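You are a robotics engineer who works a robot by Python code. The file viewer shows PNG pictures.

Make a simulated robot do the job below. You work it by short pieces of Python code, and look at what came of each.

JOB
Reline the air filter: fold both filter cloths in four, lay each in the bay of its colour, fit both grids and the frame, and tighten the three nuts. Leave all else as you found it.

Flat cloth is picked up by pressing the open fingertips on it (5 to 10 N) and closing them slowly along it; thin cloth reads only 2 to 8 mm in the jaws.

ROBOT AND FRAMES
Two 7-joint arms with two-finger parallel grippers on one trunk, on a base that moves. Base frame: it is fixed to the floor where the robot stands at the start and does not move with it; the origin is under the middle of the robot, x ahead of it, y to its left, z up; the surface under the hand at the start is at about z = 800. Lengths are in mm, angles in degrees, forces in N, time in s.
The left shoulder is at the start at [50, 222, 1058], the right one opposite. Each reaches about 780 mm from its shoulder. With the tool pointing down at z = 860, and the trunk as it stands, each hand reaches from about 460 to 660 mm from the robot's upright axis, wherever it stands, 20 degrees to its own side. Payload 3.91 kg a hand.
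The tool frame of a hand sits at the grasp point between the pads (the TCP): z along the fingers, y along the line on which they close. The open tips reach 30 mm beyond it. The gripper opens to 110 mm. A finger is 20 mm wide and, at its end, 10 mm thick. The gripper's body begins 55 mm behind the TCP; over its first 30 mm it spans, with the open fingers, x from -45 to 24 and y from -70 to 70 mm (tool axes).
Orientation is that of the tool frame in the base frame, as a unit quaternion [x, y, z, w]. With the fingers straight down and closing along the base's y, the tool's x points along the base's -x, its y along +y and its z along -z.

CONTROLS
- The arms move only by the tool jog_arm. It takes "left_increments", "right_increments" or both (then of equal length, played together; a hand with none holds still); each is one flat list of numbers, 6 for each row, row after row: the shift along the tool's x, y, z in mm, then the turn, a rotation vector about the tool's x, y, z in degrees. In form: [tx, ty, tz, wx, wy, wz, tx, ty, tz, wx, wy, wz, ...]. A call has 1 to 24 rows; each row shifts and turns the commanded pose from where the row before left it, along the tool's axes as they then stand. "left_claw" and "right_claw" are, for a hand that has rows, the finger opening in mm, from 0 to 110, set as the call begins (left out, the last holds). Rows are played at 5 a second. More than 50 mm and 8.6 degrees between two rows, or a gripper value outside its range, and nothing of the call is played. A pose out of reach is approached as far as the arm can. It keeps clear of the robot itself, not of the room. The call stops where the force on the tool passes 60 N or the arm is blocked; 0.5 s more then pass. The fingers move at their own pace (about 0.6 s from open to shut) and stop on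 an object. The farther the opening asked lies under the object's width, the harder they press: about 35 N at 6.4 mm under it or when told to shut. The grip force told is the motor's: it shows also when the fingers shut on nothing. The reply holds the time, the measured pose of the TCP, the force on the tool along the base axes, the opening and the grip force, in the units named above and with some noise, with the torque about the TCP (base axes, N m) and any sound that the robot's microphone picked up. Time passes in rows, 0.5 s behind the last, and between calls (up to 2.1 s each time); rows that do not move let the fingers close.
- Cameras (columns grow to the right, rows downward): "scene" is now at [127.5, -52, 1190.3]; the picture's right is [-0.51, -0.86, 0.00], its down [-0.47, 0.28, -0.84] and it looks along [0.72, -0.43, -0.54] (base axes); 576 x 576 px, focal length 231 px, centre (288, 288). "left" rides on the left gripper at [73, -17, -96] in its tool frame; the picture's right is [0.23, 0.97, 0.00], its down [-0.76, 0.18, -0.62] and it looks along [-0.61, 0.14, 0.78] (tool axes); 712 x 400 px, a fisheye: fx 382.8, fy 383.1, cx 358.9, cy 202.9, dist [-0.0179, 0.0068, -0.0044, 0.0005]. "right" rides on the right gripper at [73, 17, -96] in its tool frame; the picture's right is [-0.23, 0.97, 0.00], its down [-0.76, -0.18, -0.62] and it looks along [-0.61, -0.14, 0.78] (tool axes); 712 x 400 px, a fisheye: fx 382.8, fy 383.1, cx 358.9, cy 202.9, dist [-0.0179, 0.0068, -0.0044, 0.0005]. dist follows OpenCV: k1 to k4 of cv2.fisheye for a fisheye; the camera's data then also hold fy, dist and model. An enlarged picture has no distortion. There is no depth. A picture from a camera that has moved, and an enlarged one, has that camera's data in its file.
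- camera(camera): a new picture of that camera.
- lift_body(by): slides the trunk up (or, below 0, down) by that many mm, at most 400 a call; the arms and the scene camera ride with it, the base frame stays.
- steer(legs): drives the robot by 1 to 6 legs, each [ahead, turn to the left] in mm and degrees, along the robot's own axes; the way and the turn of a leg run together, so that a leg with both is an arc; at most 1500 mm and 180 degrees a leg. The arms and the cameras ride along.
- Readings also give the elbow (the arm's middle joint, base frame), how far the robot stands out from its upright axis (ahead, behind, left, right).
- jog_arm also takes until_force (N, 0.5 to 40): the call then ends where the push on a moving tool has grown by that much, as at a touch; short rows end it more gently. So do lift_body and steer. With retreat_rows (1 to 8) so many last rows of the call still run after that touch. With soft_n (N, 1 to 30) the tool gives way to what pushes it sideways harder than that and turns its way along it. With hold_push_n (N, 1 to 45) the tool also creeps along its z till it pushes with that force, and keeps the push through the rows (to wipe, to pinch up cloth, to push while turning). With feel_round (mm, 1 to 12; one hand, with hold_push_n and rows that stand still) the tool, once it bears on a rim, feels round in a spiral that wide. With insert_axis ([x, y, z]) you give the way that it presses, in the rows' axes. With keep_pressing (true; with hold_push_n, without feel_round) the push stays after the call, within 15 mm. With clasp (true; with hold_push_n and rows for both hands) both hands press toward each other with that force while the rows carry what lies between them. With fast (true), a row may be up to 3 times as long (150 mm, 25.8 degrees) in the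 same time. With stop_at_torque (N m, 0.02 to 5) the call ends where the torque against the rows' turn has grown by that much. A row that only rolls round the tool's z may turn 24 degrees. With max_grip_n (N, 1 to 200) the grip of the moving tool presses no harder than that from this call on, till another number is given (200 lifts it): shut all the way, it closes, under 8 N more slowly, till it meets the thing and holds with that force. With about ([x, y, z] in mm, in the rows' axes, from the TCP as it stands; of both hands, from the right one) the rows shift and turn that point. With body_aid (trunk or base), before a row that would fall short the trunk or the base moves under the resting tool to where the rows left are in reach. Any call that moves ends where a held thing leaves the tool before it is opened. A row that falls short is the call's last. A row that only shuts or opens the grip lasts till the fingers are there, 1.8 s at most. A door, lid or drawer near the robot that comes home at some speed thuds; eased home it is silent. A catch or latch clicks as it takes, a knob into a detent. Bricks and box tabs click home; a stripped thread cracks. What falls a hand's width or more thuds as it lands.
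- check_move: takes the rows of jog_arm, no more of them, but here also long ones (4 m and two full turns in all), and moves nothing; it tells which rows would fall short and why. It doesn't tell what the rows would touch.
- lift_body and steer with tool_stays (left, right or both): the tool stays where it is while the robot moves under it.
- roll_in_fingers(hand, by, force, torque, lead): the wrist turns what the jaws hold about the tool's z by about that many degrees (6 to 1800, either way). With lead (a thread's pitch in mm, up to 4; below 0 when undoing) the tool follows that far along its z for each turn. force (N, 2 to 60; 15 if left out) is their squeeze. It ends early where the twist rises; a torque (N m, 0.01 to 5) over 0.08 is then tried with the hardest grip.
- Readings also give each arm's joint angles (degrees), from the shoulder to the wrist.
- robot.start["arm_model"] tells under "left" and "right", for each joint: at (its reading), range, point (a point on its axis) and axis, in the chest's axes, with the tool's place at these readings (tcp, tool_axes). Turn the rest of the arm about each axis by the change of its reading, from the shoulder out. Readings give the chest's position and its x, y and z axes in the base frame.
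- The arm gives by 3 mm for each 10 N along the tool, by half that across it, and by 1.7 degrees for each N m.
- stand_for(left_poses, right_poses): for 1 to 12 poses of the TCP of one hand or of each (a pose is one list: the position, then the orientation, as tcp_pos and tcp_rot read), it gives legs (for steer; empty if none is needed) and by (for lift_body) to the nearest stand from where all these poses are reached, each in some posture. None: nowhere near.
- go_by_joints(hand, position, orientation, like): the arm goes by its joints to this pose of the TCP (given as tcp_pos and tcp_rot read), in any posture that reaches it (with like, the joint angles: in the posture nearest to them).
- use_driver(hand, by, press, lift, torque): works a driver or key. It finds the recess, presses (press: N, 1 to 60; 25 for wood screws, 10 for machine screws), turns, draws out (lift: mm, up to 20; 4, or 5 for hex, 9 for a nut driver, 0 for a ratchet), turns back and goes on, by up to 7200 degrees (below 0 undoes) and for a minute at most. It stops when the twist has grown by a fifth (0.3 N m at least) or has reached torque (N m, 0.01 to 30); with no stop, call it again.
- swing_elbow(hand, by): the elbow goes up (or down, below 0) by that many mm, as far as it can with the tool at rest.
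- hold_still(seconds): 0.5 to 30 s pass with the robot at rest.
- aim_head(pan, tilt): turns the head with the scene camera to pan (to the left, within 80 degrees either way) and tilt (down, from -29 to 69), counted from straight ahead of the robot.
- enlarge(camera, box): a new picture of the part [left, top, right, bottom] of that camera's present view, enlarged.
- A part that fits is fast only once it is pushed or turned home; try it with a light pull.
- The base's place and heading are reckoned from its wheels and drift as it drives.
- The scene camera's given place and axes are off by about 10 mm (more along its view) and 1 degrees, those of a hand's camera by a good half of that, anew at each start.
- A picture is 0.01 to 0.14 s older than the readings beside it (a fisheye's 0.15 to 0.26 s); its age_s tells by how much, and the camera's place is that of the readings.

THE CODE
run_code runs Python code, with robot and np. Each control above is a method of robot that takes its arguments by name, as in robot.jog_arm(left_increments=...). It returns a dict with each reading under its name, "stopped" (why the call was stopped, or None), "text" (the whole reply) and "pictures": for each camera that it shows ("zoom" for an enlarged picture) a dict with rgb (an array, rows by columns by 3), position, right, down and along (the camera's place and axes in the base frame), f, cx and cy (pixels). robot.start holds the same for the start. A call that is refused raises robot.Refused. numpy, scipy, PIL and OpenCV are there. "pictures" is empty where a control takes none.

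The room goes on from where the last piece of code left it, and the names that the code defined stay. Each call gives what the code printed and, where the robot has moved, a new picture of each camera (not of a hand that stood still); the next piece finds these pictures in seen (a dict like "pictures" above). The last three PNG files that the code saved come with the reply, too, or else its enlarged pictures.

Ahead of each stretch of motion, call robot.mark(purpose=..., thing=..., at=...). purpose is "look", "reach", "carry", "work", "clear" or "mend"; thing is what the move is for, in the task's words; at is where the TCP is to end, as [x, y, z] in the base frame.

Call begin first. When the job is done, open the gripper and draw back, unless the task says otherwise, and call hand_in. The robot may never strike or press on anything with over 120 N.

Request:
begin()

```text
The code runs in /workdir/runs/start0.
clock: 0.0
left_tcp_pos: [400.8, -48.1, 1008.0]
left_tcp_rot: [-0.001, 1.0, -0.001, 0.0]
left_wrist_force: [-1.6, -0.1, -0.2]
left_torque: [-0.03, -0.01, -0.03]
left_gripper_width: 110.1
left_grip_force: 0.2
left_joint angles: [96.4, 2.6, -70.7, 83.2, 94.4, -110.1, 82.5]
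left_elbow: [348.2, 216.3, 1097.8]
right_tcp_pos: [364.6, -422.6, 1004.3]
right_tcp_rot: [0.0, 1.0, 0.0, 0.0]
right_wrist_force: [-0.5, -0.2, -0.1]
right_torque: [-0.01, -0.02, 0.0]
right_gripper_width: 110.1
right_grip_force: 0.0
right_joint angles: [-6.6, 114.5, 13.7, 102.7, 115.1, -90.5, 17.2]
right_elbow: [81.4, -490.3, 1184.0]
trunk travel left (down, up): [-300.0, 182.0]
robot x, y, heading: [-2.6, -0.5, 0.2]
stands out: [446.0, 293.0, 293.0, 559.0]
chest position: [-0.5, 0.4, 1057.6]
chest axes: [[1.0, 0.0, 0.0], [0.0, 1.0, 0.0], [0.0, 0.0, 1.0]]
head pan, tilt: [-30.7, 33.0]
at 0 s; pictures: scene, right, left
```

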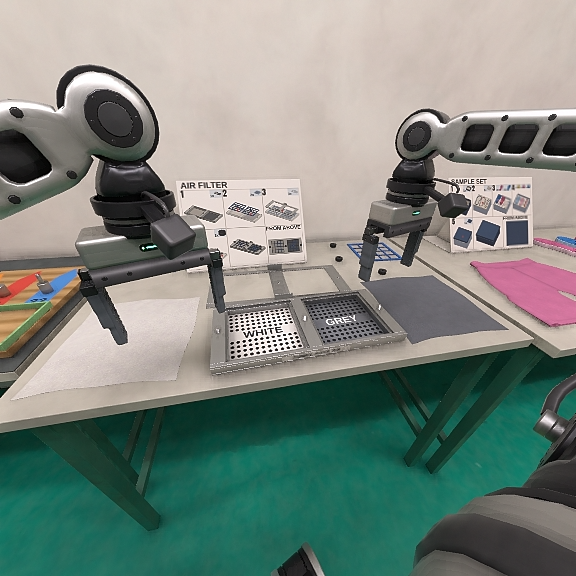

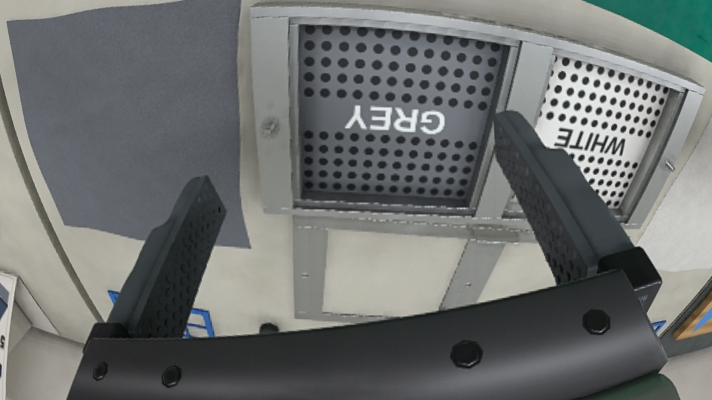

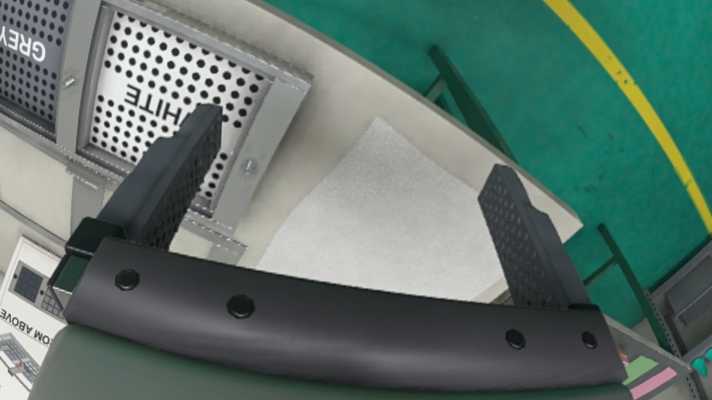

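```python
from PIL import Image
import cv2, json
print(robot.start.keys())
for k,v in robot.start['pictures'].items():
    print(k,{a:b for a,b in v.items() if a!='rgb'})
print(robot.start['arm_model'])
r=robot.enlarge(camera='scene',box=[170,170,320,280]); Image.fromarray(r['pictures']['zoom']['rgb']).save('a.png')
print(r['text']); print(r['pictures']['zoom']['rgb'].shape,{a:b for a,b in r['pictures']['zoom'].items() if a!='rgb'})
r=robot.enlarge(camera='scene',box=[190,230,430,400]); Image.fromarray(r['pictures']['zoom']['rgb']).save('b.png')
r=robot.enlarge(camera='scene',box=[310,220,420,310]); Image.fromarray(r['pictures']['zoom']['rgb']).save('c.png')
```

```text
dict_keys(['stopped', 'text', 'clock', 'left_tcp_pos', 'left_tcp_rot', 'left_wrist_force', 'left_torque', 'left_gripper_width', 'left_grip_force', 'left_joint angles', 'left_elbow', 'right_tcp_pos', 'right_tcp_rot', 'right_wrist_force', 'right_torque', 'right_gripper_width', 'right_grip_force', 'right_joint angles', 'right_elbow', 'trunk travel left (down, up)', 'robot x, y, heading', 'stands out', 'chest position', 'chest axes', 'head pan, tilt', 'pictures', 'arm_model'])
scene {'position': array([ 127.5,  -52. , 1190.3]), 'right': array([-0.5108, -0.8597,  0.    ]), 'down': array([-0.4678,  0.2779, -0.839 ]), 'along': array([ 0.7213, -0.4286, -0.5441]), 'f': 231.3, 'cx': 288.0, 'cy': 288.0, 'age_s': 0.026}
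right {'position': array([ 292.3, -406.1, 1100.3]), 'right': array([ 2.272e-01,  9.739e-01, -5.000e-04]), 'down': array([ 0.7608, -0.1771,  0.6244]), 'along': array([ 0.6079, -0.1422, -0.7811]), 'f': 382.8, 'cx': 358.9, 'cy': 202.9, 'fy': 383.1, 'dist': array([-0.0179,  0.0068, -0.0044,  0.0005]), 'model': 'fisheye', 'age_s': 0.17}
left {'position': array([ 328.5,  -64.5, 1104.7]), 'right': array([-0.2268,  0.9739,  0.0015]), 'down': array([0.762 , 0.1765, 0.6231]), 'along': array([ 0.6066,  0.1425, -0.7821]), 'f': 382.8, 'cx': 358.9, 'cy': 202.9, 'fy': 383.1, 'dist': array([-0.0179,  0.0068, -0.0044,  0.0005]), 'model': 'fisheye', 'age_s': 0.2}
{'left': {'at': [96.38, 2.64, -70.69, 83.24, 94.35, -110.15, 82.52], 'range': [[-66.0, 170.0], [-23.0, 147.0], [-147.0, 147.0], [2.0, 144.0], [-164.0, 164.0], [-115.0, 115.0], [-172.0, 172.0]], 'point': [[50.0, 157.8, 0.0], [50.0, 222.2, 0.0], [138.6, 226.4, 9.9], [345.6, 217.1, 39.7], [376.6, 134.4, 72.8], [400.8, -47.8, 140.2], [400.7, -47.8, 85.2]], 'axis': [[0.0, -1.0, 0.0], [-0.111, 0.0, 0.9938], [-0.9928, -0.0461, -0.1109], [0.1199, -0.3304, -0.9362], [-0.1232, 0.9308, -0.3442], [-0.9914, -0.1311, 0.0003], [0.0003, -0.0002, 1.0]], 'slides': [False, False, False, False, False, False, False], 'tcp': [400.7, -47.8, -49.8], 'tool_axes': [[-1.0, -0.0009, 0.0003], [-0.0009, 1.0, 0.0002], [-0.0003, 0.0002, -1.0]]}, 'right': {'at': [-6.57, 114.47, 13.65, 102.67, 115.07, -90.54, 17.17], 'range': [[-66.0, 170.0], [-23.0, 147.0], [-147.0, 147.0], [2.0, 144.0], [-164.0, 164.0], [-115.0, 115.0], [-172.0, 172.0]], 'point': [[50.0, -157.8, 0.0], [50.0, -222.2, 0.0], [54.2, -303.5, 36.7], [83.9, -491.2, 124.5], [177.2, -481.3, 133.8], [364.3, -423.5, 135.7], [364.4, -423.5, 80.7]], 'axis': [[0.0, -1.0, 0.0], [-0.9934, 0.0, 0.1145], [0.0474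, -0.9102, 0.4114], [-0.1333, 0.4025, 0.9057], [0.9555, 0.295, 0.0095], [0.295, -0.9555, 0.0002], [0.0002, -0.0001, -1.0]], 'slides': [False, False, False, False, False, False, False], 'tcp': [364.4, -423.6, -54.3], 'tool_axes': [[-1.0, 0.0002, -0.0002], [0.0002, 1.0, -0.0001], [0.0002, -0.0001, -1.0]]}}
3.84 times; it has an f, cx and cy of its own
(576, 576, 3) {'position': array([ 127.5,  -52. , 1190.3]), 'right': array([-0.5108, -0.8597,  0.    ]), 'down': array([-0.4678,  0.2779, -0.839 ]), 'along': array([ 0.7213, -0.4286, -0.5441]), 'f': 888.4, 'cx': 453.1, 'cy': 529.9, 'age_s': 0.026}
at 0 s; pictures: a.png, b.png, c.png
```

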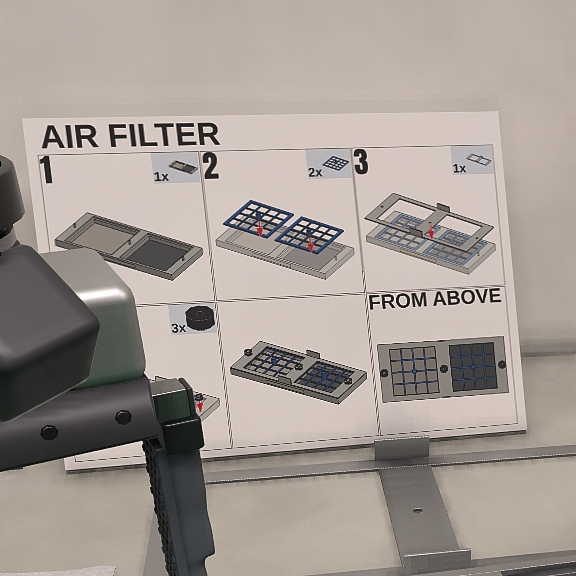

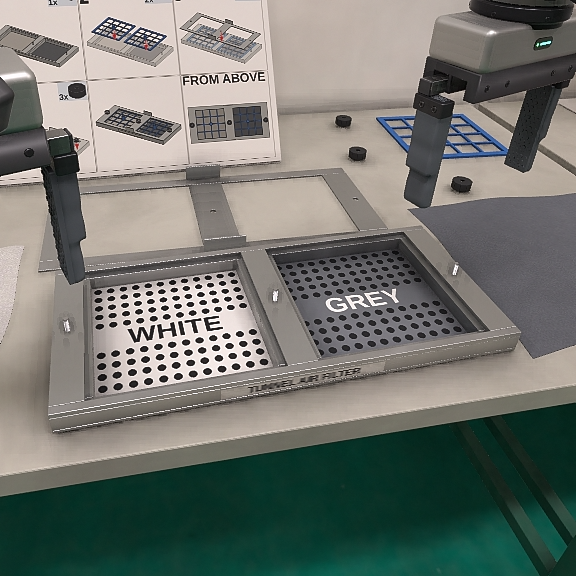

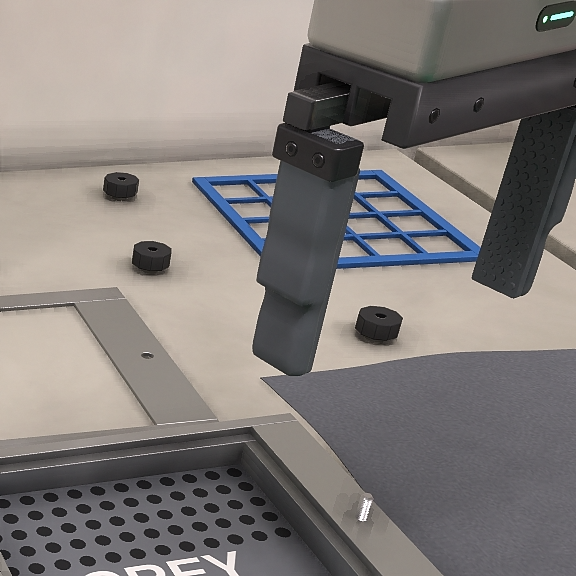

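```python
from scipy.spatial.transform import Rotation as Rot
np.set_printoptions(precision=1,suppress=True,linewidth=150)
def ray(p,u,v):
    fy=p.get('fy',p['f'])
    x=(u-p['cx'])/p['f']; y=(v-p['cy'])/fy
    if p.get('model')=='fisheye':
        k=p['dist']; td=np.hypot(x,y); t=td
        for _ in range(20):
            t=td/(1+k[0]*t**2+k[1]*t**4+k[2]*t**6+k[3]*t**8)
        s=np.sin(t)/max(td,1e-9)
        d=p['right']*x*s+p['down']*y*s+p['along']*np.cos(t)
    else:
        d=p['right']*x+p['down']*y+p['along']
    return d/np.linalg.norm(d)
def bp(p,u,v,z=800):
    d=ray(p,u,v); o=np.array(p['position'],float)
    return o+d*(z-o[2])/d[2]
def proj(p,P):
    P=np.asarray(P,float); q=P-p['position']
    x=q@p['right']; y=q@p['down']; z=q@p['along']
    fy=p.get('fy',p['f'])
    if p.get('model')=='fisheye':
        k=p['dist']; r=np.hypot(x,y); t=np.arctan2(r,z)
        td=t*(1+k[0]*t**2+k[1]*t**4+k[2]*t**6+k[3]*t**8)
        s=td/np.maximum(r,1e-9)
        return np.stack([p['cx']+p['f']*x*s,p['cy']+fy*y*s],-1)
    return np.stack([p['cx']+p['f']*x/z,p['cy']+fy*y/z],-1)
def tri(obs):
    A=np.zeros((3,3)); b=np.zeros(3)
    for p,u,v in obs:
        d=ray(p,u,v); M=np.eye(3)-np.outer(d,d); A+=M; b+=M@p['position']
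    X=np.linalg.solve(A,b)
    return X,[float(np.linalg.norm(np.cross(X-p['position'],ray(p,u,v)))) for p,u,v in obs]
def ortho(p,x0,x1,y0,y1,z=800,s=1.5,name=None,grid=50):
    # top view: up = +x, left = +y
    xs=np.arange(x1,x0,-1/s); ys=np.arange(y1,y0,-1/s)
    X,Y=np.meshgrid(xs,ys,indexing='ij')
    P=np.stack([X,Y,np.full_like(X,z)],-1)
    uv=proj(p,P).astype(np.float32)
    im=cv2.remap(p['rgb'],uv[...,0],uv[...,1],cv2.INTER_CUBIC)
    im[((P-p['position'])@p['along'])<0]=0
    im=im.copy()
    if grid:
        for x in range(int(np.ceil(x0/grid))*grid,int(x1),grid):
            r=int((x1-x)*s); cv2.line(im,(0,r),(im.shape[1],r),(255,255,0),1) if False else None
            cv2.putText(im,str(x),(0,r+4),0,0.4,(255,0,0),1)
            for y in range(int(np.ceil(y0/grid))*grid,int(y1),grid):
                c=int((y1-y)*s); cv2.drawMarker(im,(c,r),(255,0,0),cv2.MARKER_CROSS,5,1)
        for y in range(int(np.ceil(y0/grid))*grid,int(y1),grid):
            c=int((y1-y)*s); cv2.putText(im,str(y),(c-14,12),0,0.4,(255,0,0),1)
    if name: Image.fromarray(im).save(name)
    return im
S0=robot.start['pictures']
ortho(S0['scene'],100,900,-900,350,800,0.9,'a.png')
ortho(S0['right'],100,900,-900,350,800,0.9,'b.png')
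ortho(S0['left'],100,900,-900,350,800,0.9,'c.png')
```

```text
at 0 s; pictures: a.png, b.png, c.png
```

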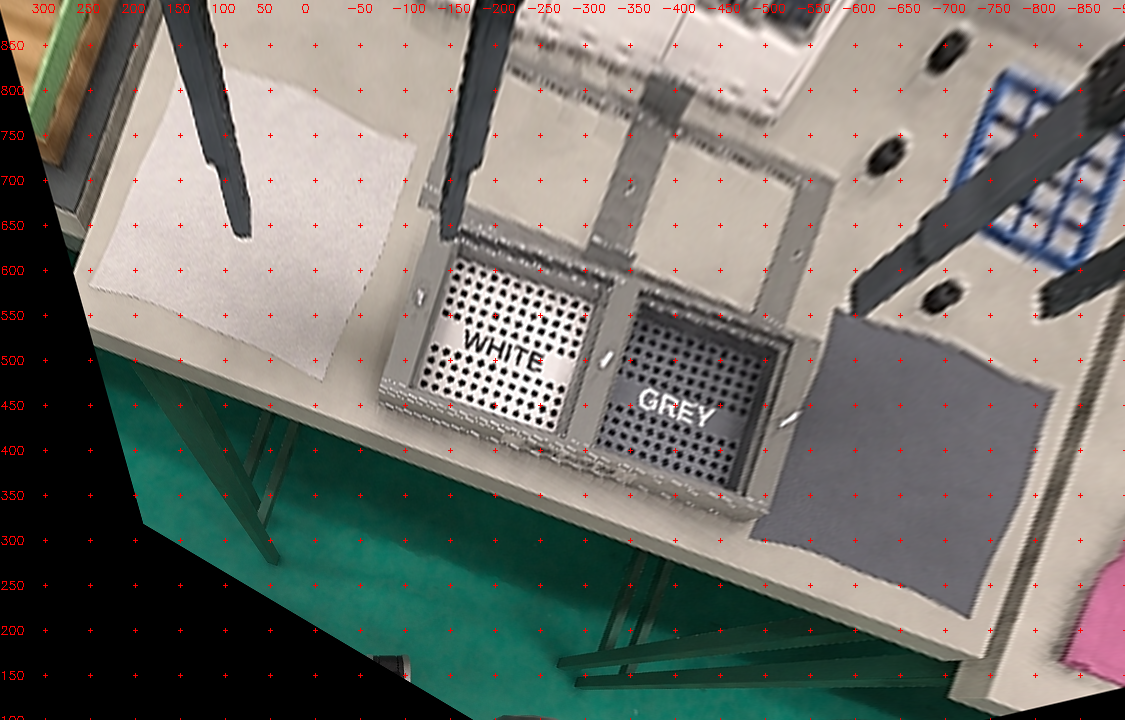

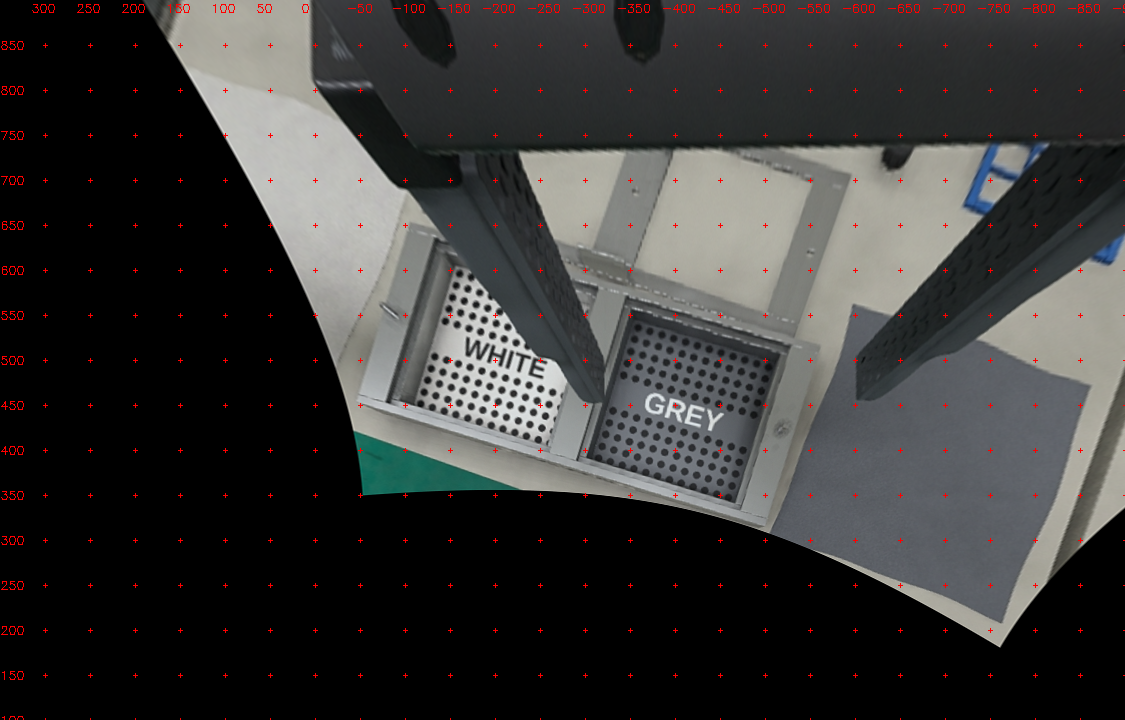

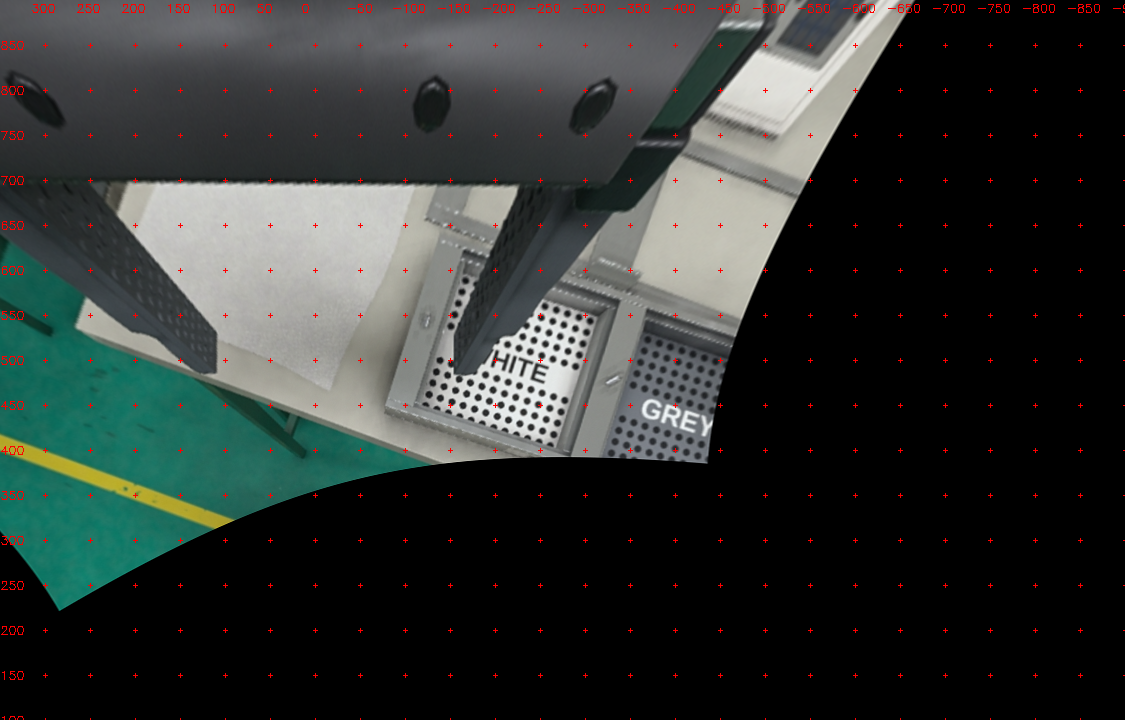

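```python
def zoom(cam,box,name=None):
    r=robot.enlarge(camera=cam,box=list(map(int,box))); p=r['pictures']['zoom']
    if name: Image.fromarray(p['rgb']).save(name)
    return p
Za=zoom('scene',[200,255,310,365],'a.png')
Zb=zoom('right',[240,0,560,330],'b.png')
Zc=zoom('right',[540,200,712,372],'c.png')
print(Zb['rgb'].shape)
```

```text
(712, 712, 3)
at 0 s; pictures: a.png, b.png, c.png
```

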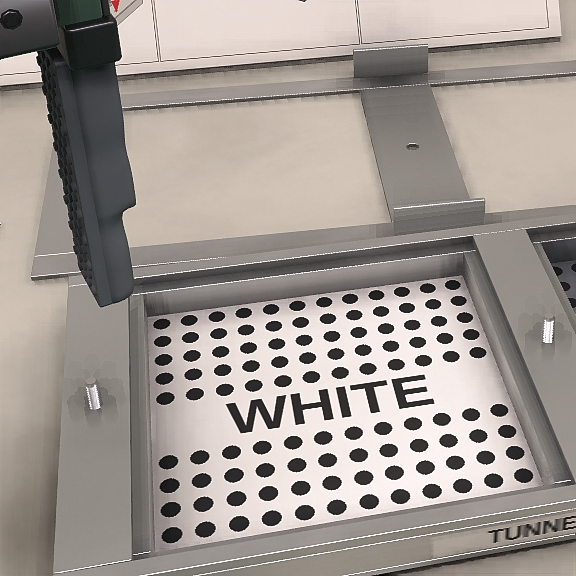

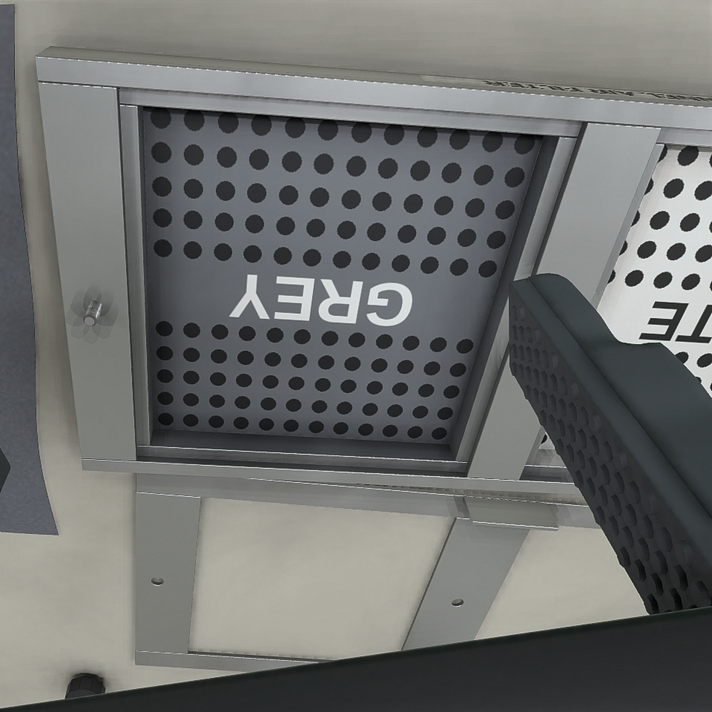

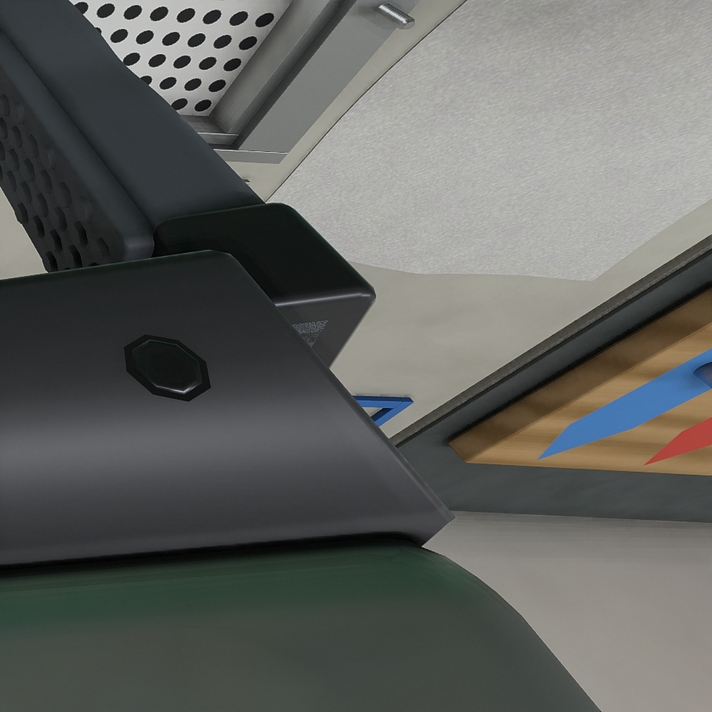

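```python
Zd=zoom('right',[0,0,270,270],'a.png')
Ze=zoom('scene',[0,250,220,470],'b.png')
Zf=zoom('scene',[220,195,305,260],'c.png')
```

```text
at 0 s; pictures: a.png, b.png, c.png
```

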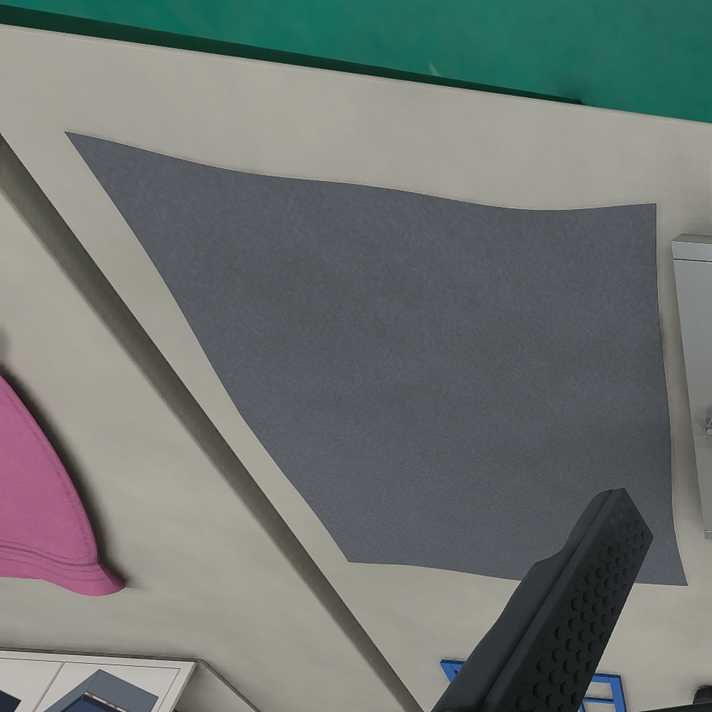

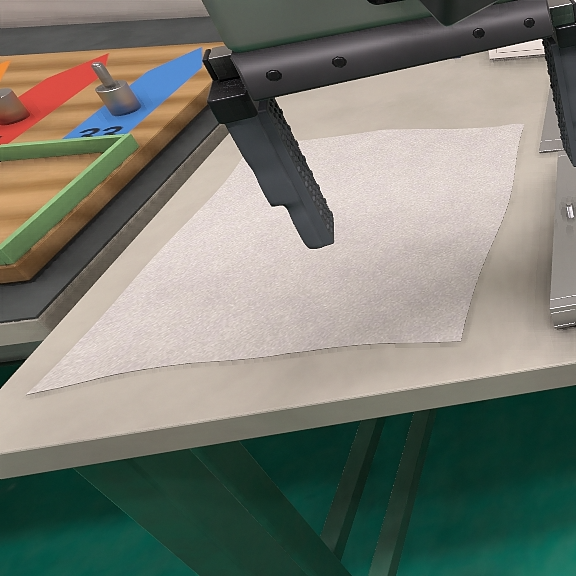

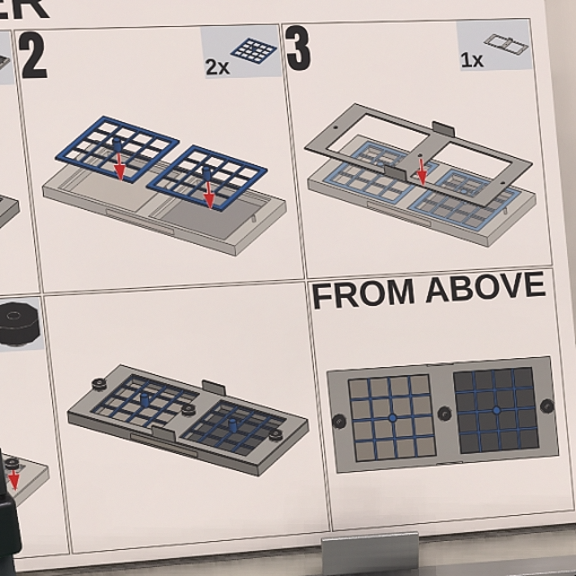

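```python
TH=np.radians(-20.0)
eu=np.array([np.cos(TH),np.sin(TH),0]); ev=np.array([-np.sin(TH),np.cos(TH),0]); ez=np.array([0,0,1.])
def T(u,v,z): return u*eu+v*ev+z*ez
def uvz(P): P=np.asarray(P,float); return np.stack([P@eu,P@ev,P@ez],-1)
def top(p,u0,u1,v0,v1,z=800,s=1.5,name=None,grid=50):
    us=np.arange(u1,u0,-1/s); vs=np.arange(v1,v0,-1/s)
    U,V=np.meshgrid(us,vs,indexing='ij')
    P=U[...,None]*eu+V[...,None]*ev+z*ez
    uv=proj(p,P).astype(np.float32)
    im=cv2.remap(p['rgb'],uv[...,0],uv[...,1],cv2.INTER_CUBIC)
    im[((P-p['position'])@p['along'])<0]=0
    im=np.ascontiguousarray(im)
    if grid:
        for x in range(int(np.ceil(u0/grid))*grid,int(u1),grid):
            r=int(round((u1-x)*s))
            cv2.putText(im,str(x),(0,r+4),0,0.4,(255,0,0),1)
            for y in range(int(np.ceil(v0/grid))*grid,int(v1),grid):
                c=int(round((v1-y)*s)); cv2.drawMarker(im,(c,r),(255,0,0),cv2.MARKER_CROSS,5,1)
        for y in range(int(np.ceil(v0/grid))*grid,int(v1),grid):
            c=int(round((v1-y)*s)); cv2.putText(im,str(y),(c-14,12),0,0.4,(255,0,0),1)
    if name: Image.fromarray(im).save(name)
    return im
Zg=zoom('left',[0,0,330,290],'a.png')
Zh=zoom('scene',[290,270,420,370],'b.png')
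Zi=zoom('right',[500,30,712,250],'c.png')
AM=robot.start['arm_model']
def fk(hand,q,full=False):
    m=AM[hand]; R=np.eye(3); t=np.zeros(3); pts=[]; axs=[]
    for i in range(7):
        a=np.array(m['axis'][i]); a=a/np.linalg.norm(a); p=np.array(m['point'][i])
        pts.append(R@p+t); axs.append(R@a)
        Ri=Rot.from_rotvec(a*np.radians(q[i]-m['at'][i])).as_matrix()
        t=R@(p-Ri@p)+t; R=R@Ri
    P=R@np.array(m['tcp'])+t; Rt=R@np.array(m['tool_axes']).T
    if full: return P,Rt,np.array(pts),np.array(axs)
    return P,Rt
for h in ['left','right']:
    P,Rt,pts,axs=fk(h,AM[h]['at'],True)
    print(np.linalg.norm(np.diff(pts,axis=0),axis=1), np.linalg.norm(pts[5]-pts[1]))
    q=np.array(AM[h]['at']); q[3]=2; P,Rt,pts,axs=fk(h,q,True); print(np.linalg.norm(pts[5]-pts[1]))
```

```text
[ 64.4  89.3 209.3  94.3 195.8  55. ] 464.3454317638971
586.1948163869603
[ 64.4  89.3 209.3  94.3 195.8  55. ] 397.14061741403384
586.2689697696374
at 0 s; pictures: a.png, b.png, c.png
```

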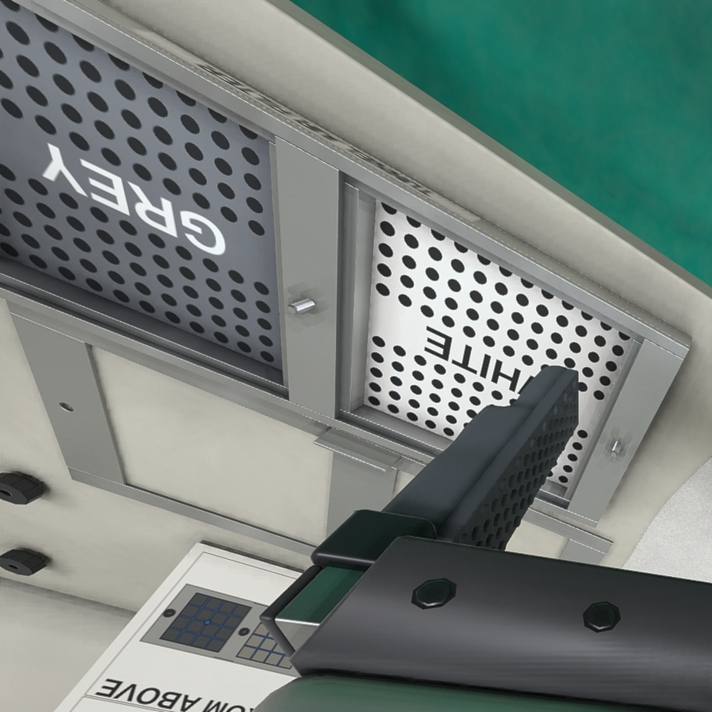

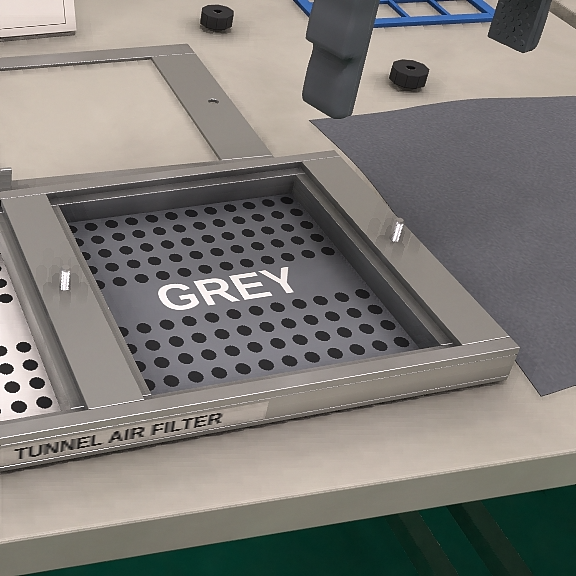

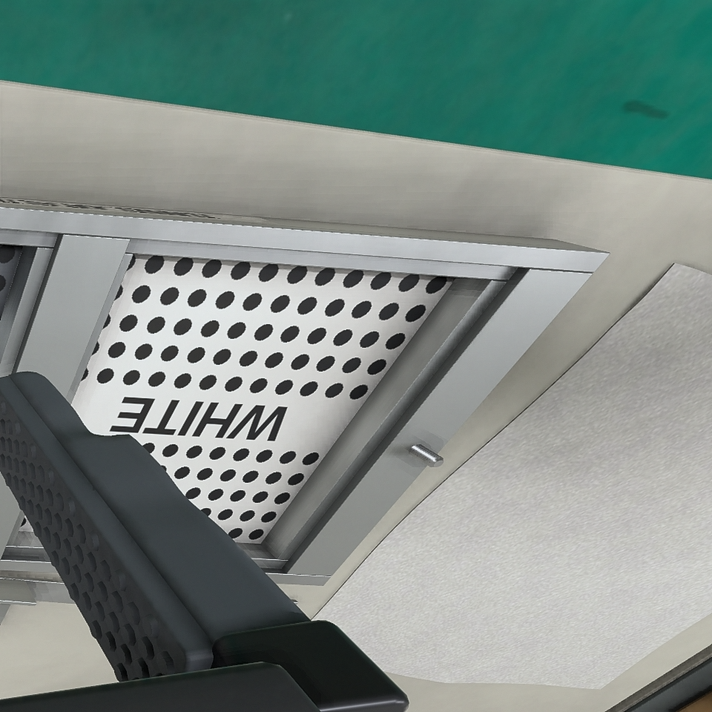

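```python
pts={
'studM':[(Zg,311,301),(Zh,65,271)],
'studL':[(Zi,438,461),(Za,92,385),(Zg,619,452)],
'studR':[(Zb,89,321),(Zh,400,221)],
'holeM':[(Za,412,146),(Zb,457,602)],
'holeR':[(Zb,157,581),(Zh,213,101),(Zg,66,407)],
'holeR_hands':[(Zb,157,581),(Zg,66,407)],
'boxFR':[(Zb,36,57),(Zh,519,346)],
'boxFL':[(Zi,609,253),(Zg,690,347)],
'greyFarL':[(Zb,58,534),(Zh,309,121)],
'whiteNearR':[(Zi,674,263),(Ze,461,341),(S0['left'],378,116)],
'whiteNearR_h':[(Zi,674,263),(S0['left'],378,116)],
'barFL':[(Zg,339,171),(Zb,660,128)],
'barFR':[(Zg,275,139),(Zb,583,122)],
'barBR':[(Zg,289,399),(Zb,468,475)],
}
for k,o in pts.items():
    X,e=tri(o); print(k,uvz(X),np.round(e,1))
def quat_uv(yaw=0,tilt=None):
    return None
Rd=Rot.from_quat([0,1,0,0])
def Rtool(yaw=0,pitch=0,roll=0):
    # yaw about z in table frame; pitch>0: fingers point ahead (+u); roll>0: fingers point left (+v)
    return Rot.from_euler('z',np.degrees(TH),degrees=True)*Rot.from_euler('y',-pitch,degrees=True)*Rot.from_euler('x',roll,degrees=True)*Rot.from_euler('z',yaw,degrees=True)*Rd
def pose(u,v,z,**k): return list(T(u,v,z))+list(Rtool(**k).as_quat())
print(robot.stand_for(left_poses=[pose(470,410,830),pose(720,410,830)],right_poses=[pose(470,170,830),pose(720,170,830)])['text'])
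print(robot.stand_for(left_poses=[pose(470,-370,830),pose(720,-370,830)],right_poses=[pose(470,-610,830),pose(720,-610,830)])['text'])
print(robot.stand_for(right_poses=[pose(1000,-370,830)])['text'])
print(robot.stand_for(right_poses=[pose(940,-520,830)])['text'])
```

```text
studM [ 522.6 -114.   852. ] [4.5 4.5]
studL [534.5  74.  837.9] [1.5 3.7 4.4]
studR [ 572.4 -338.4  818.3] [2.2 2.2]
holeM [774.3 -94.7 794.1] [0.4 0.4]
holeR [ 766.5 -302.4  795.8] [6.3 6.2 7.4]
holeR_hands [ 764.  -304.8  797.9] [6.1 6.1]
boxFR [ 469.6 -353.8  810.6] [4.9 4.9]
boxFL [439.3  79.7 824.7] [1.1 1.1]
greyFarL [ 762.8 -375.9  771.4] [0.8 0.8]
whiteNearR [443.9 148.5 801.6] [2.3 5.3 3.3]
whiteNearR_h [442.9 145.3 801.2] [0.1 0.1]
barFL [ 459.2 -119.6  819.6] [1.1 1.1]
barFR [ 461.7 -148.8  818. ] [0.4 0.4]
barBR [ 631.9 -140.4  822.3] [4.1 4.1]
legs: [[225.0, 0.0]]
by: 0.0
legs: [[0.0, -63.4], [335.4, 0.0], [0.0, 33.4]]
by: 0.0
legs: None
by: None
legs: [[0.0, -78.7], [382.4, 0.0], [0.0, 108.7]]
by: 0.0
at 0 s; pictures: scene
```

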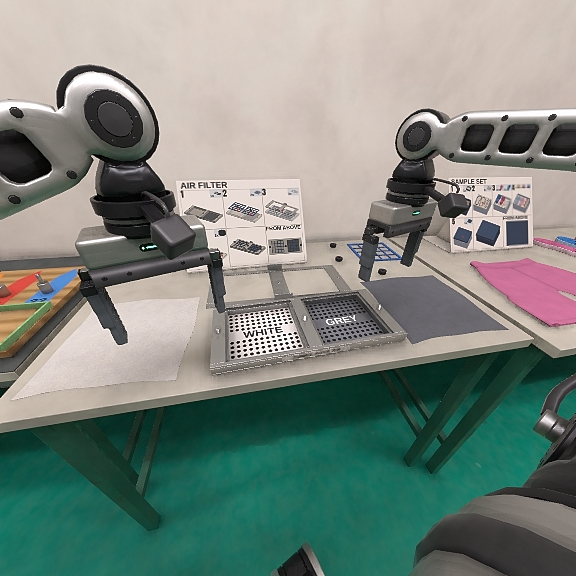

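```python
def endpose(legs,st=(-2.6,-0.5,0.2)):
    x,y,h=st; h=np.radians(h)
    for a,t in legs:
        t=np.radians(t)
        if abs(t)<1e-6: x+=a*np.cos(h); y+=a*np.sin(h)
        else:
            x+=a/t*(np.sin(h+t)-np.sin(h)); y+=-a/t*(np.cos(h+t)-np.cos(h))
        h+=t
    q=uvz([x,y,0]); return np.array([q[0],q[1],np.degrees(h-TH)])
print('left grid corner',uvz(bp(Zc,413,401,800)),uvz(bp(Zc,352,396,800)))
Zj=zoom('scene',[310,220,420,310])
for n,(a,b) in dict(n1=(121,179),n2=(152,249),n3=(379,315)).items(): print(n,uvz(bp(Zj,a,b,812)))
for a,b in [(192,178),(382,171),(485,256)]: print('rgrid',uvz(bp(Zj,a,b,803)))
print('n2 tri',uvz(tri([(Zj,152,249),(Zg,8,492)])[0]),'n1 tri',uvz(tri([(Zj,121,179),(Zg,14,566)])[0]))
for u in [900,930,960,990]:
  for v in [-370,270]:
    for hand in ['left','right']:
        r=robot.stand_for(**{hand+'_poses':[pose(u,v,835)]})
        print(u,v,hand,r['legs'],r['by'],None if r['legs'] is None else endpose(r['legs']))
```

```text
left grid corner [890.1 424.7 800. ] [888.9 368.2 800. ]
n1 [1011.  -365.5  812. ]
n2 [ 882.3 -342.   812. ]
n3 [ 760.8 -450.9  812. ]
rgrid [1022.8 -432.8  803. ]
rgrid [1007.6 -596.   803. ]
rgrid [ 843.7 -584.2  803. ]
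n2 tri [ 840.3 -323.2  831. ] n1 tri [ 952.1 -341.5  835.1]
900 -370 left [[0.0, -78.7], [382.4, 0.0], [0.0, -11.3]] 0.0 [ 197.5 -327.4  -69.8]
900 -370 right [[0.0, -56.3], [270.4, 0.0], [0.0, 71.3]] 0.0 [ 216.2 -160.7   35.2]
900 270 left [[225.0, 0.0], [0.0, -60.0]] 0.0 [208.9  76.3 -39.8]
900 270 right [[225.0, 0.0], [0.0, 60.0]] 0.0 [208.9  76.3  80.2]
930 -370 left [[0.0, -78.7], [382.4, 0.0], [0.0, -11.3]] 0.0 [ 197.5 -327.4  -69.8]
930 -370 right [[0.0, -56.3], [270.4, 0.0], [0.0, 71.3]] 0.0 [ 216.2 -160.7   35.2]
930 270 left [[225.0, 0.0], [0.0, -90.0]] 0.0 [208.9  76.3 -69.8]
930 270 right [[225.0, 0.0], [0.0, 60.0]] 0.0 [208.9  76.3  80.2]
960 -370 left [[0.0, -78.7], [382.4, 0.0], [0.0, -11.3]] 0.0 [ 197.5 -327.4  -69.8]
960 -370 right [[0.0, -78.7], [382.4, 0.0], [0.0, 138.7]] 0.0 [ 197.5 -327.4   80.2]
960 270 left [[225.0, 0.0], [0.0, -90.0]] 0.0 [208.9  76.3 -69.8]
960 270 right [[225.0, 0.0], [0.0, 60.0]] 0.0 [208.9  76.3  80.2]
990 -370 left None None None
990 -370 right None None None
990 270 left None None None
990 270 right None None None
at 0 s; pictures: scene, 019_zoom.png
```

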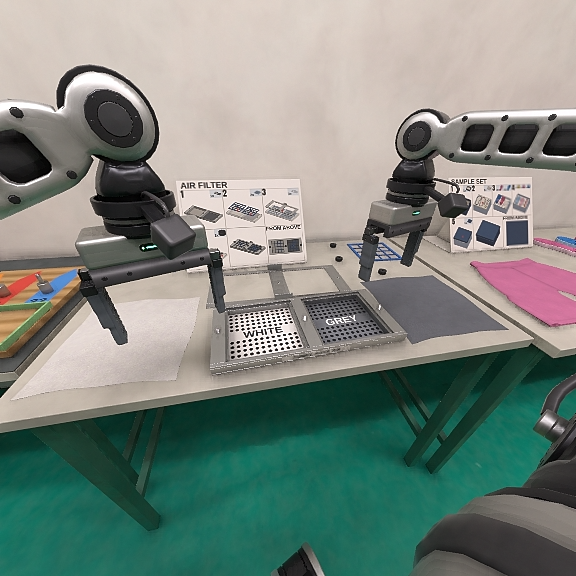

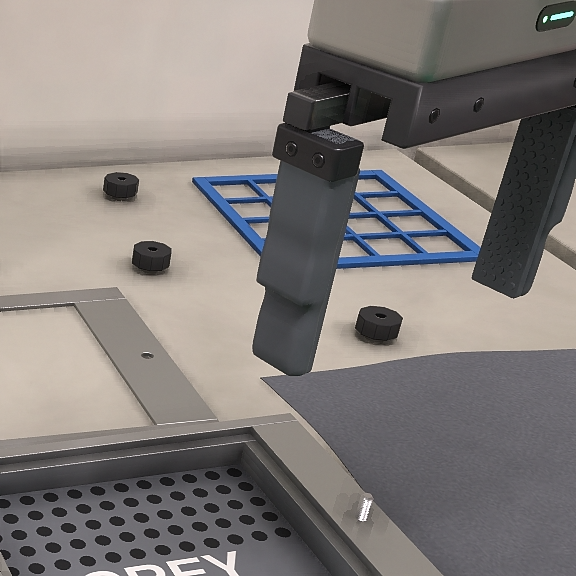

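```python
import scipy.ndimage as ndi
from scipy.optimize import least_squares
def dots(p,u0=440,u1=660,v0=-330,v1=70,z=803,s=4,name=None):
    im=top(p,u0,u1,v0,v1,z,s,grid=0)
    g=cv2.GaussianBlur(im.astype(np.float32).mean(2),(0,0),1.2)
    bg=cv2.morphologyEx(g,cv2.MORPH_CLOSE,cv2.getStructuringElement(cv2.MORPH_ELLIPSE,(45,45)))
    lo=cv2.erode(g,np.ones((25,25),np.uint8))
    m=(g<(bg+lo)/2)&(g<0.8*bg)
    lab,n=ndi.label(m); out=[]
    for i,sl in enumerate(ndi.find_objects(lab)):
        mm=lab[sl]==i+1; a=mm.sum()/s/s
        if not 28<a<65: continue
        yy,xx=np.nonzero(mm); C=np.cov(np.stack([yy,xx])); w=np.linalg.eigvalsh(C)
        if w[1]/w[0]>1.3: continue
        if abs(mm.sum()/(4*np.pi*np.sqrt(w[0]*w[1]))-1)>0.02: continue
        r=yy.mean()+sl[0].start; c=xx.mean()+sl[1].start
        u=u1-r/s; v=v1-c/s; px=proj(p,T(u,v,z)); out.append([u,v,px[0],px[1],a])
        cv2.circle(im,(int(c),int(r)),4,(255,0,0),-1)
    if name: Image.fromarray(im).resize((im.shape[1]*2//3,im.shape[0]*2//3)).save(name)
    return np.array(out)
Zk=zoom('scene',[210,275,400,375])
for n,p,f in [('Zk',Zk,'a.png'),('Zg',Zg,'b.png'),('Zb',Zb,'c.png'),('Zi',Zi,None),('Za',Za,None),('Zh',Zh,None)]:
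    d=dots(p,name=f); print(n,len(d),d[:,4].mean())
```

```text
Zk 207 49.55102657004831
Zg 161 46.63664596273292
Zb 116 53.00969827586207
Zi 67 51.65764925373134
Za 108 50.304976851851855
Zh 105 49.470238095238095
at 0 s; pictures: a.png, b.png, c.png
```

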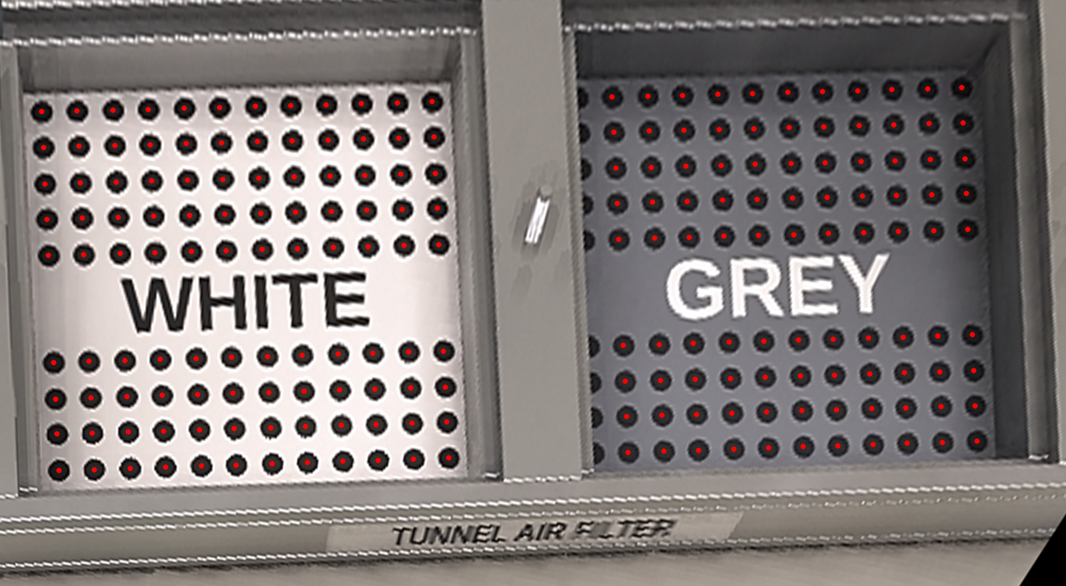

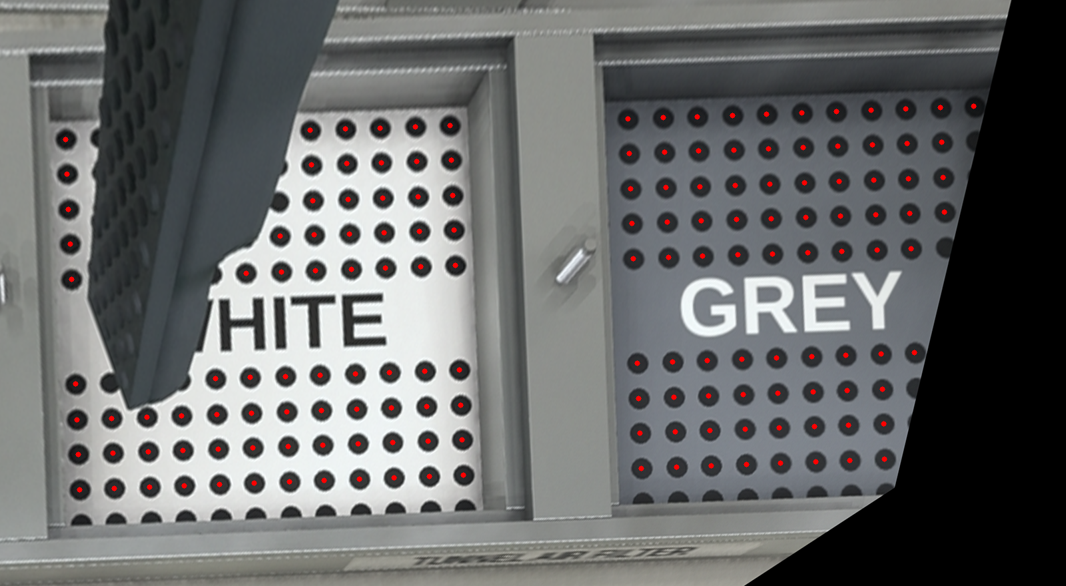

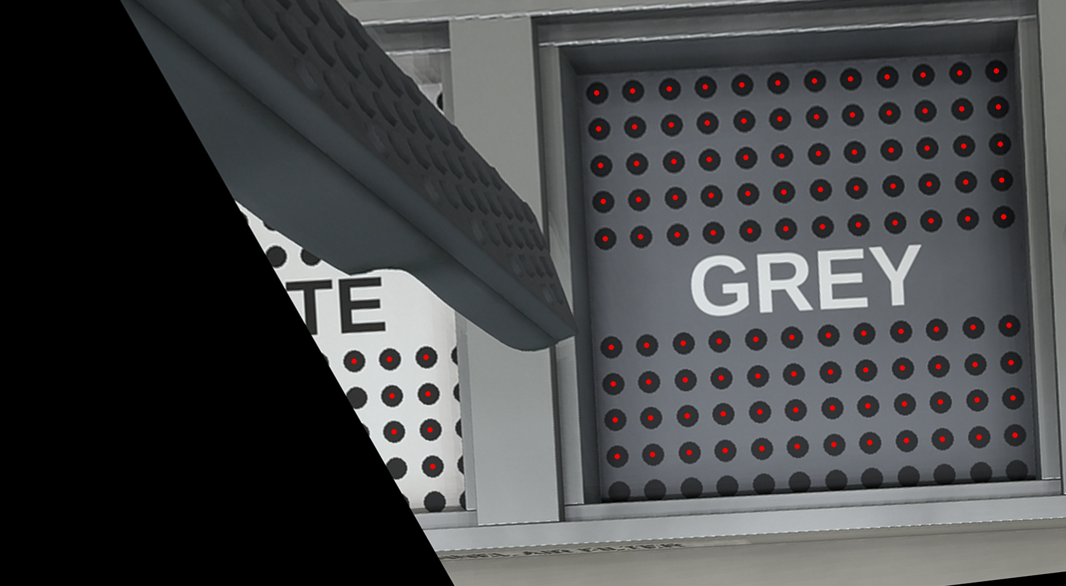

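```python
IJ=np.array([(s,i,j) for s in (1,-1) for i in list(range(5))+list(range(7,12)) for j in range(12)])
def dotab(ij,p=13.33,c=103): return np.stack([(ij[:,1]-5.5)*p, ij[:,0]*c+(ij[:,2]-5.5)*p],1)
def rot2(a): a=np.radians(a); return np.array([[np.cos(a),-np.sin(a)],[np.sin(a),np.cos(a)]])
from scipy.spatial import cKDTree
def index_dots(d,guess=(548,-130,-2),c=103,rng=21):
    best=None; ab=dotab(IJ,13.33,c); tree=cKDTree(ab)
    for yaw in guess[2]+np.arange(-2,2.1,1):
      for sc in (0.97,0.985,1,1.015,1.03,1.045):
        for du in np.arange(-rng,rng+1,3):
            for dv in np.arange(-rng,rng+1,3):
                q=((d[:,:2]-[guess[0]+du,guess[1]+dv])@rot2(yaw))/sc
                e,ix=tree.query(q); s=np.minimum(e,6).mean()
                if best is None or s<best[0]: best=(s,ix,e,(du,dv,yaw,sc))
    s,ix,e,par=best; ok=e<4.5
    return IJ[ix[ok]],d[ok,2:4],(round(s,2),par,int(ok.sum()),len(d))
VIEWS=[]  # (cam, pic, ij, px, stand)
for cam,p in [('scene',Zk),('left',Zg),('right',Zb),('right',Zi)]:
    ij,px,info=index_dots(dots(p)); print(cam,info,[ (s,ij[ij[:,0]==s,2].min(),ij[ij[:,0]==s,2].max()) for s in (1,-1) if (ij[:,0]==s).any()],ij[:,1].min(),ij[:,1].max())
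    VIEWS.append((cam,p,ij,px,0))
```

```text
scene (np.float64(3.89), (np.int64(3), np.int64(9), np.float64(0.0), 0.985), 127, 207) [(1, np.int64(0), np.int64(8)), (-1, np.int64(0), np.int64(10))] 1 11
left (np.float64(3.82), (np.int64(-3), np.int64(3), np.float64(0.0), 0.97), 95, 161) [(1, np.int64(0), np.int64(11)), (-1, np.int64(1), np.int64(10))] 1 11
right (np.float64(3.59), (np.int64(6), np.int64(3), np.float64(0.0), 1.03), 90, 116) [(-1, np.int64(0), np.int64(11))] 1 11
right (np.float64(3.04), (np.int64(-6), np.int64(-3), np.float64(0.0), 1.015), 61, 67) [(1, np.int64(1), np.int64(11))] 1 10
at 0 s; pictures: none, as the robot has not moved
```

```python
VIEWS=[]
for cam,p in [('scene',Zk),('left',Zg),('right',Zb),('right',Zi)]:
    ij,px,info=index_dots(dots(p),guess=(548,-130,2.5),c=105); print(cam,info,[ (s,int(ij[ij[:,0]==s,2].min()),int(ij[ij[:,0]==s,2].max())) for s in (1,-1) if (ij[:,0]==s).any()],ij[:,1].min(),ij[:,1].max())
    VIEWS.append((cam,p,ij,px,0))
CAL={c:np.zeros(6) for c in ('scene','left','right')}
def basecam(p):
    return np.stack([p['right'],p['down'],p['along']],1)
def corr(p,c):
    # c: shift (mm) and turn (deg) in the camera's own axes
    B=basecam(p); U,_,Vt=np.linalg.svd(B); B=U@Vt
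    q=dict(p); q['position']=p['position']+B@c[:3]
    B2=B@Rot.from_rotvec(np.radians(c[3:])).as_matrix()
    q['right'],q['down'],q['along']=B2.T
    return q
for n,p in [('scene',Zk),('left',Zg),('right',Zb)]:
    print(n,np.abs(basecam(p)-basecam(S0[n])).max(),p['f'],p['cx'],p['cy'])
```

```text
scene (np.float64(1.7), (np.int64(0), np.int64(15), np.float64(1.5), 1.015), 198, 207) [(1, 0, 10), (-1, 0, 10)] 1 11
left (np.float64(1.63), (np.int64(-6), np.int64(-6), np.float64(2.5), 1), 161, 161) [(1, 0, 11), (-1, 1, 11)] 1 11
right (np.float64(1.2), (np.int64(0), np.int64(3), np.float64(3.5), 1.015), 108, 116) [(-1, 0, 11)] 1 11
right (np.float64(0.88), (np.int64(0), np.int64(-6), np.float64(2.5), 1.03), 67, 67) [(1, 1, 11)] 1 11
scene 0.0 701.4 236.5 175.8
left 0.0 439.3 745.4 489.5
right 0.0 677.9 254.1 450.5
at 0 s; pictures: none, as the robot has not moved
```

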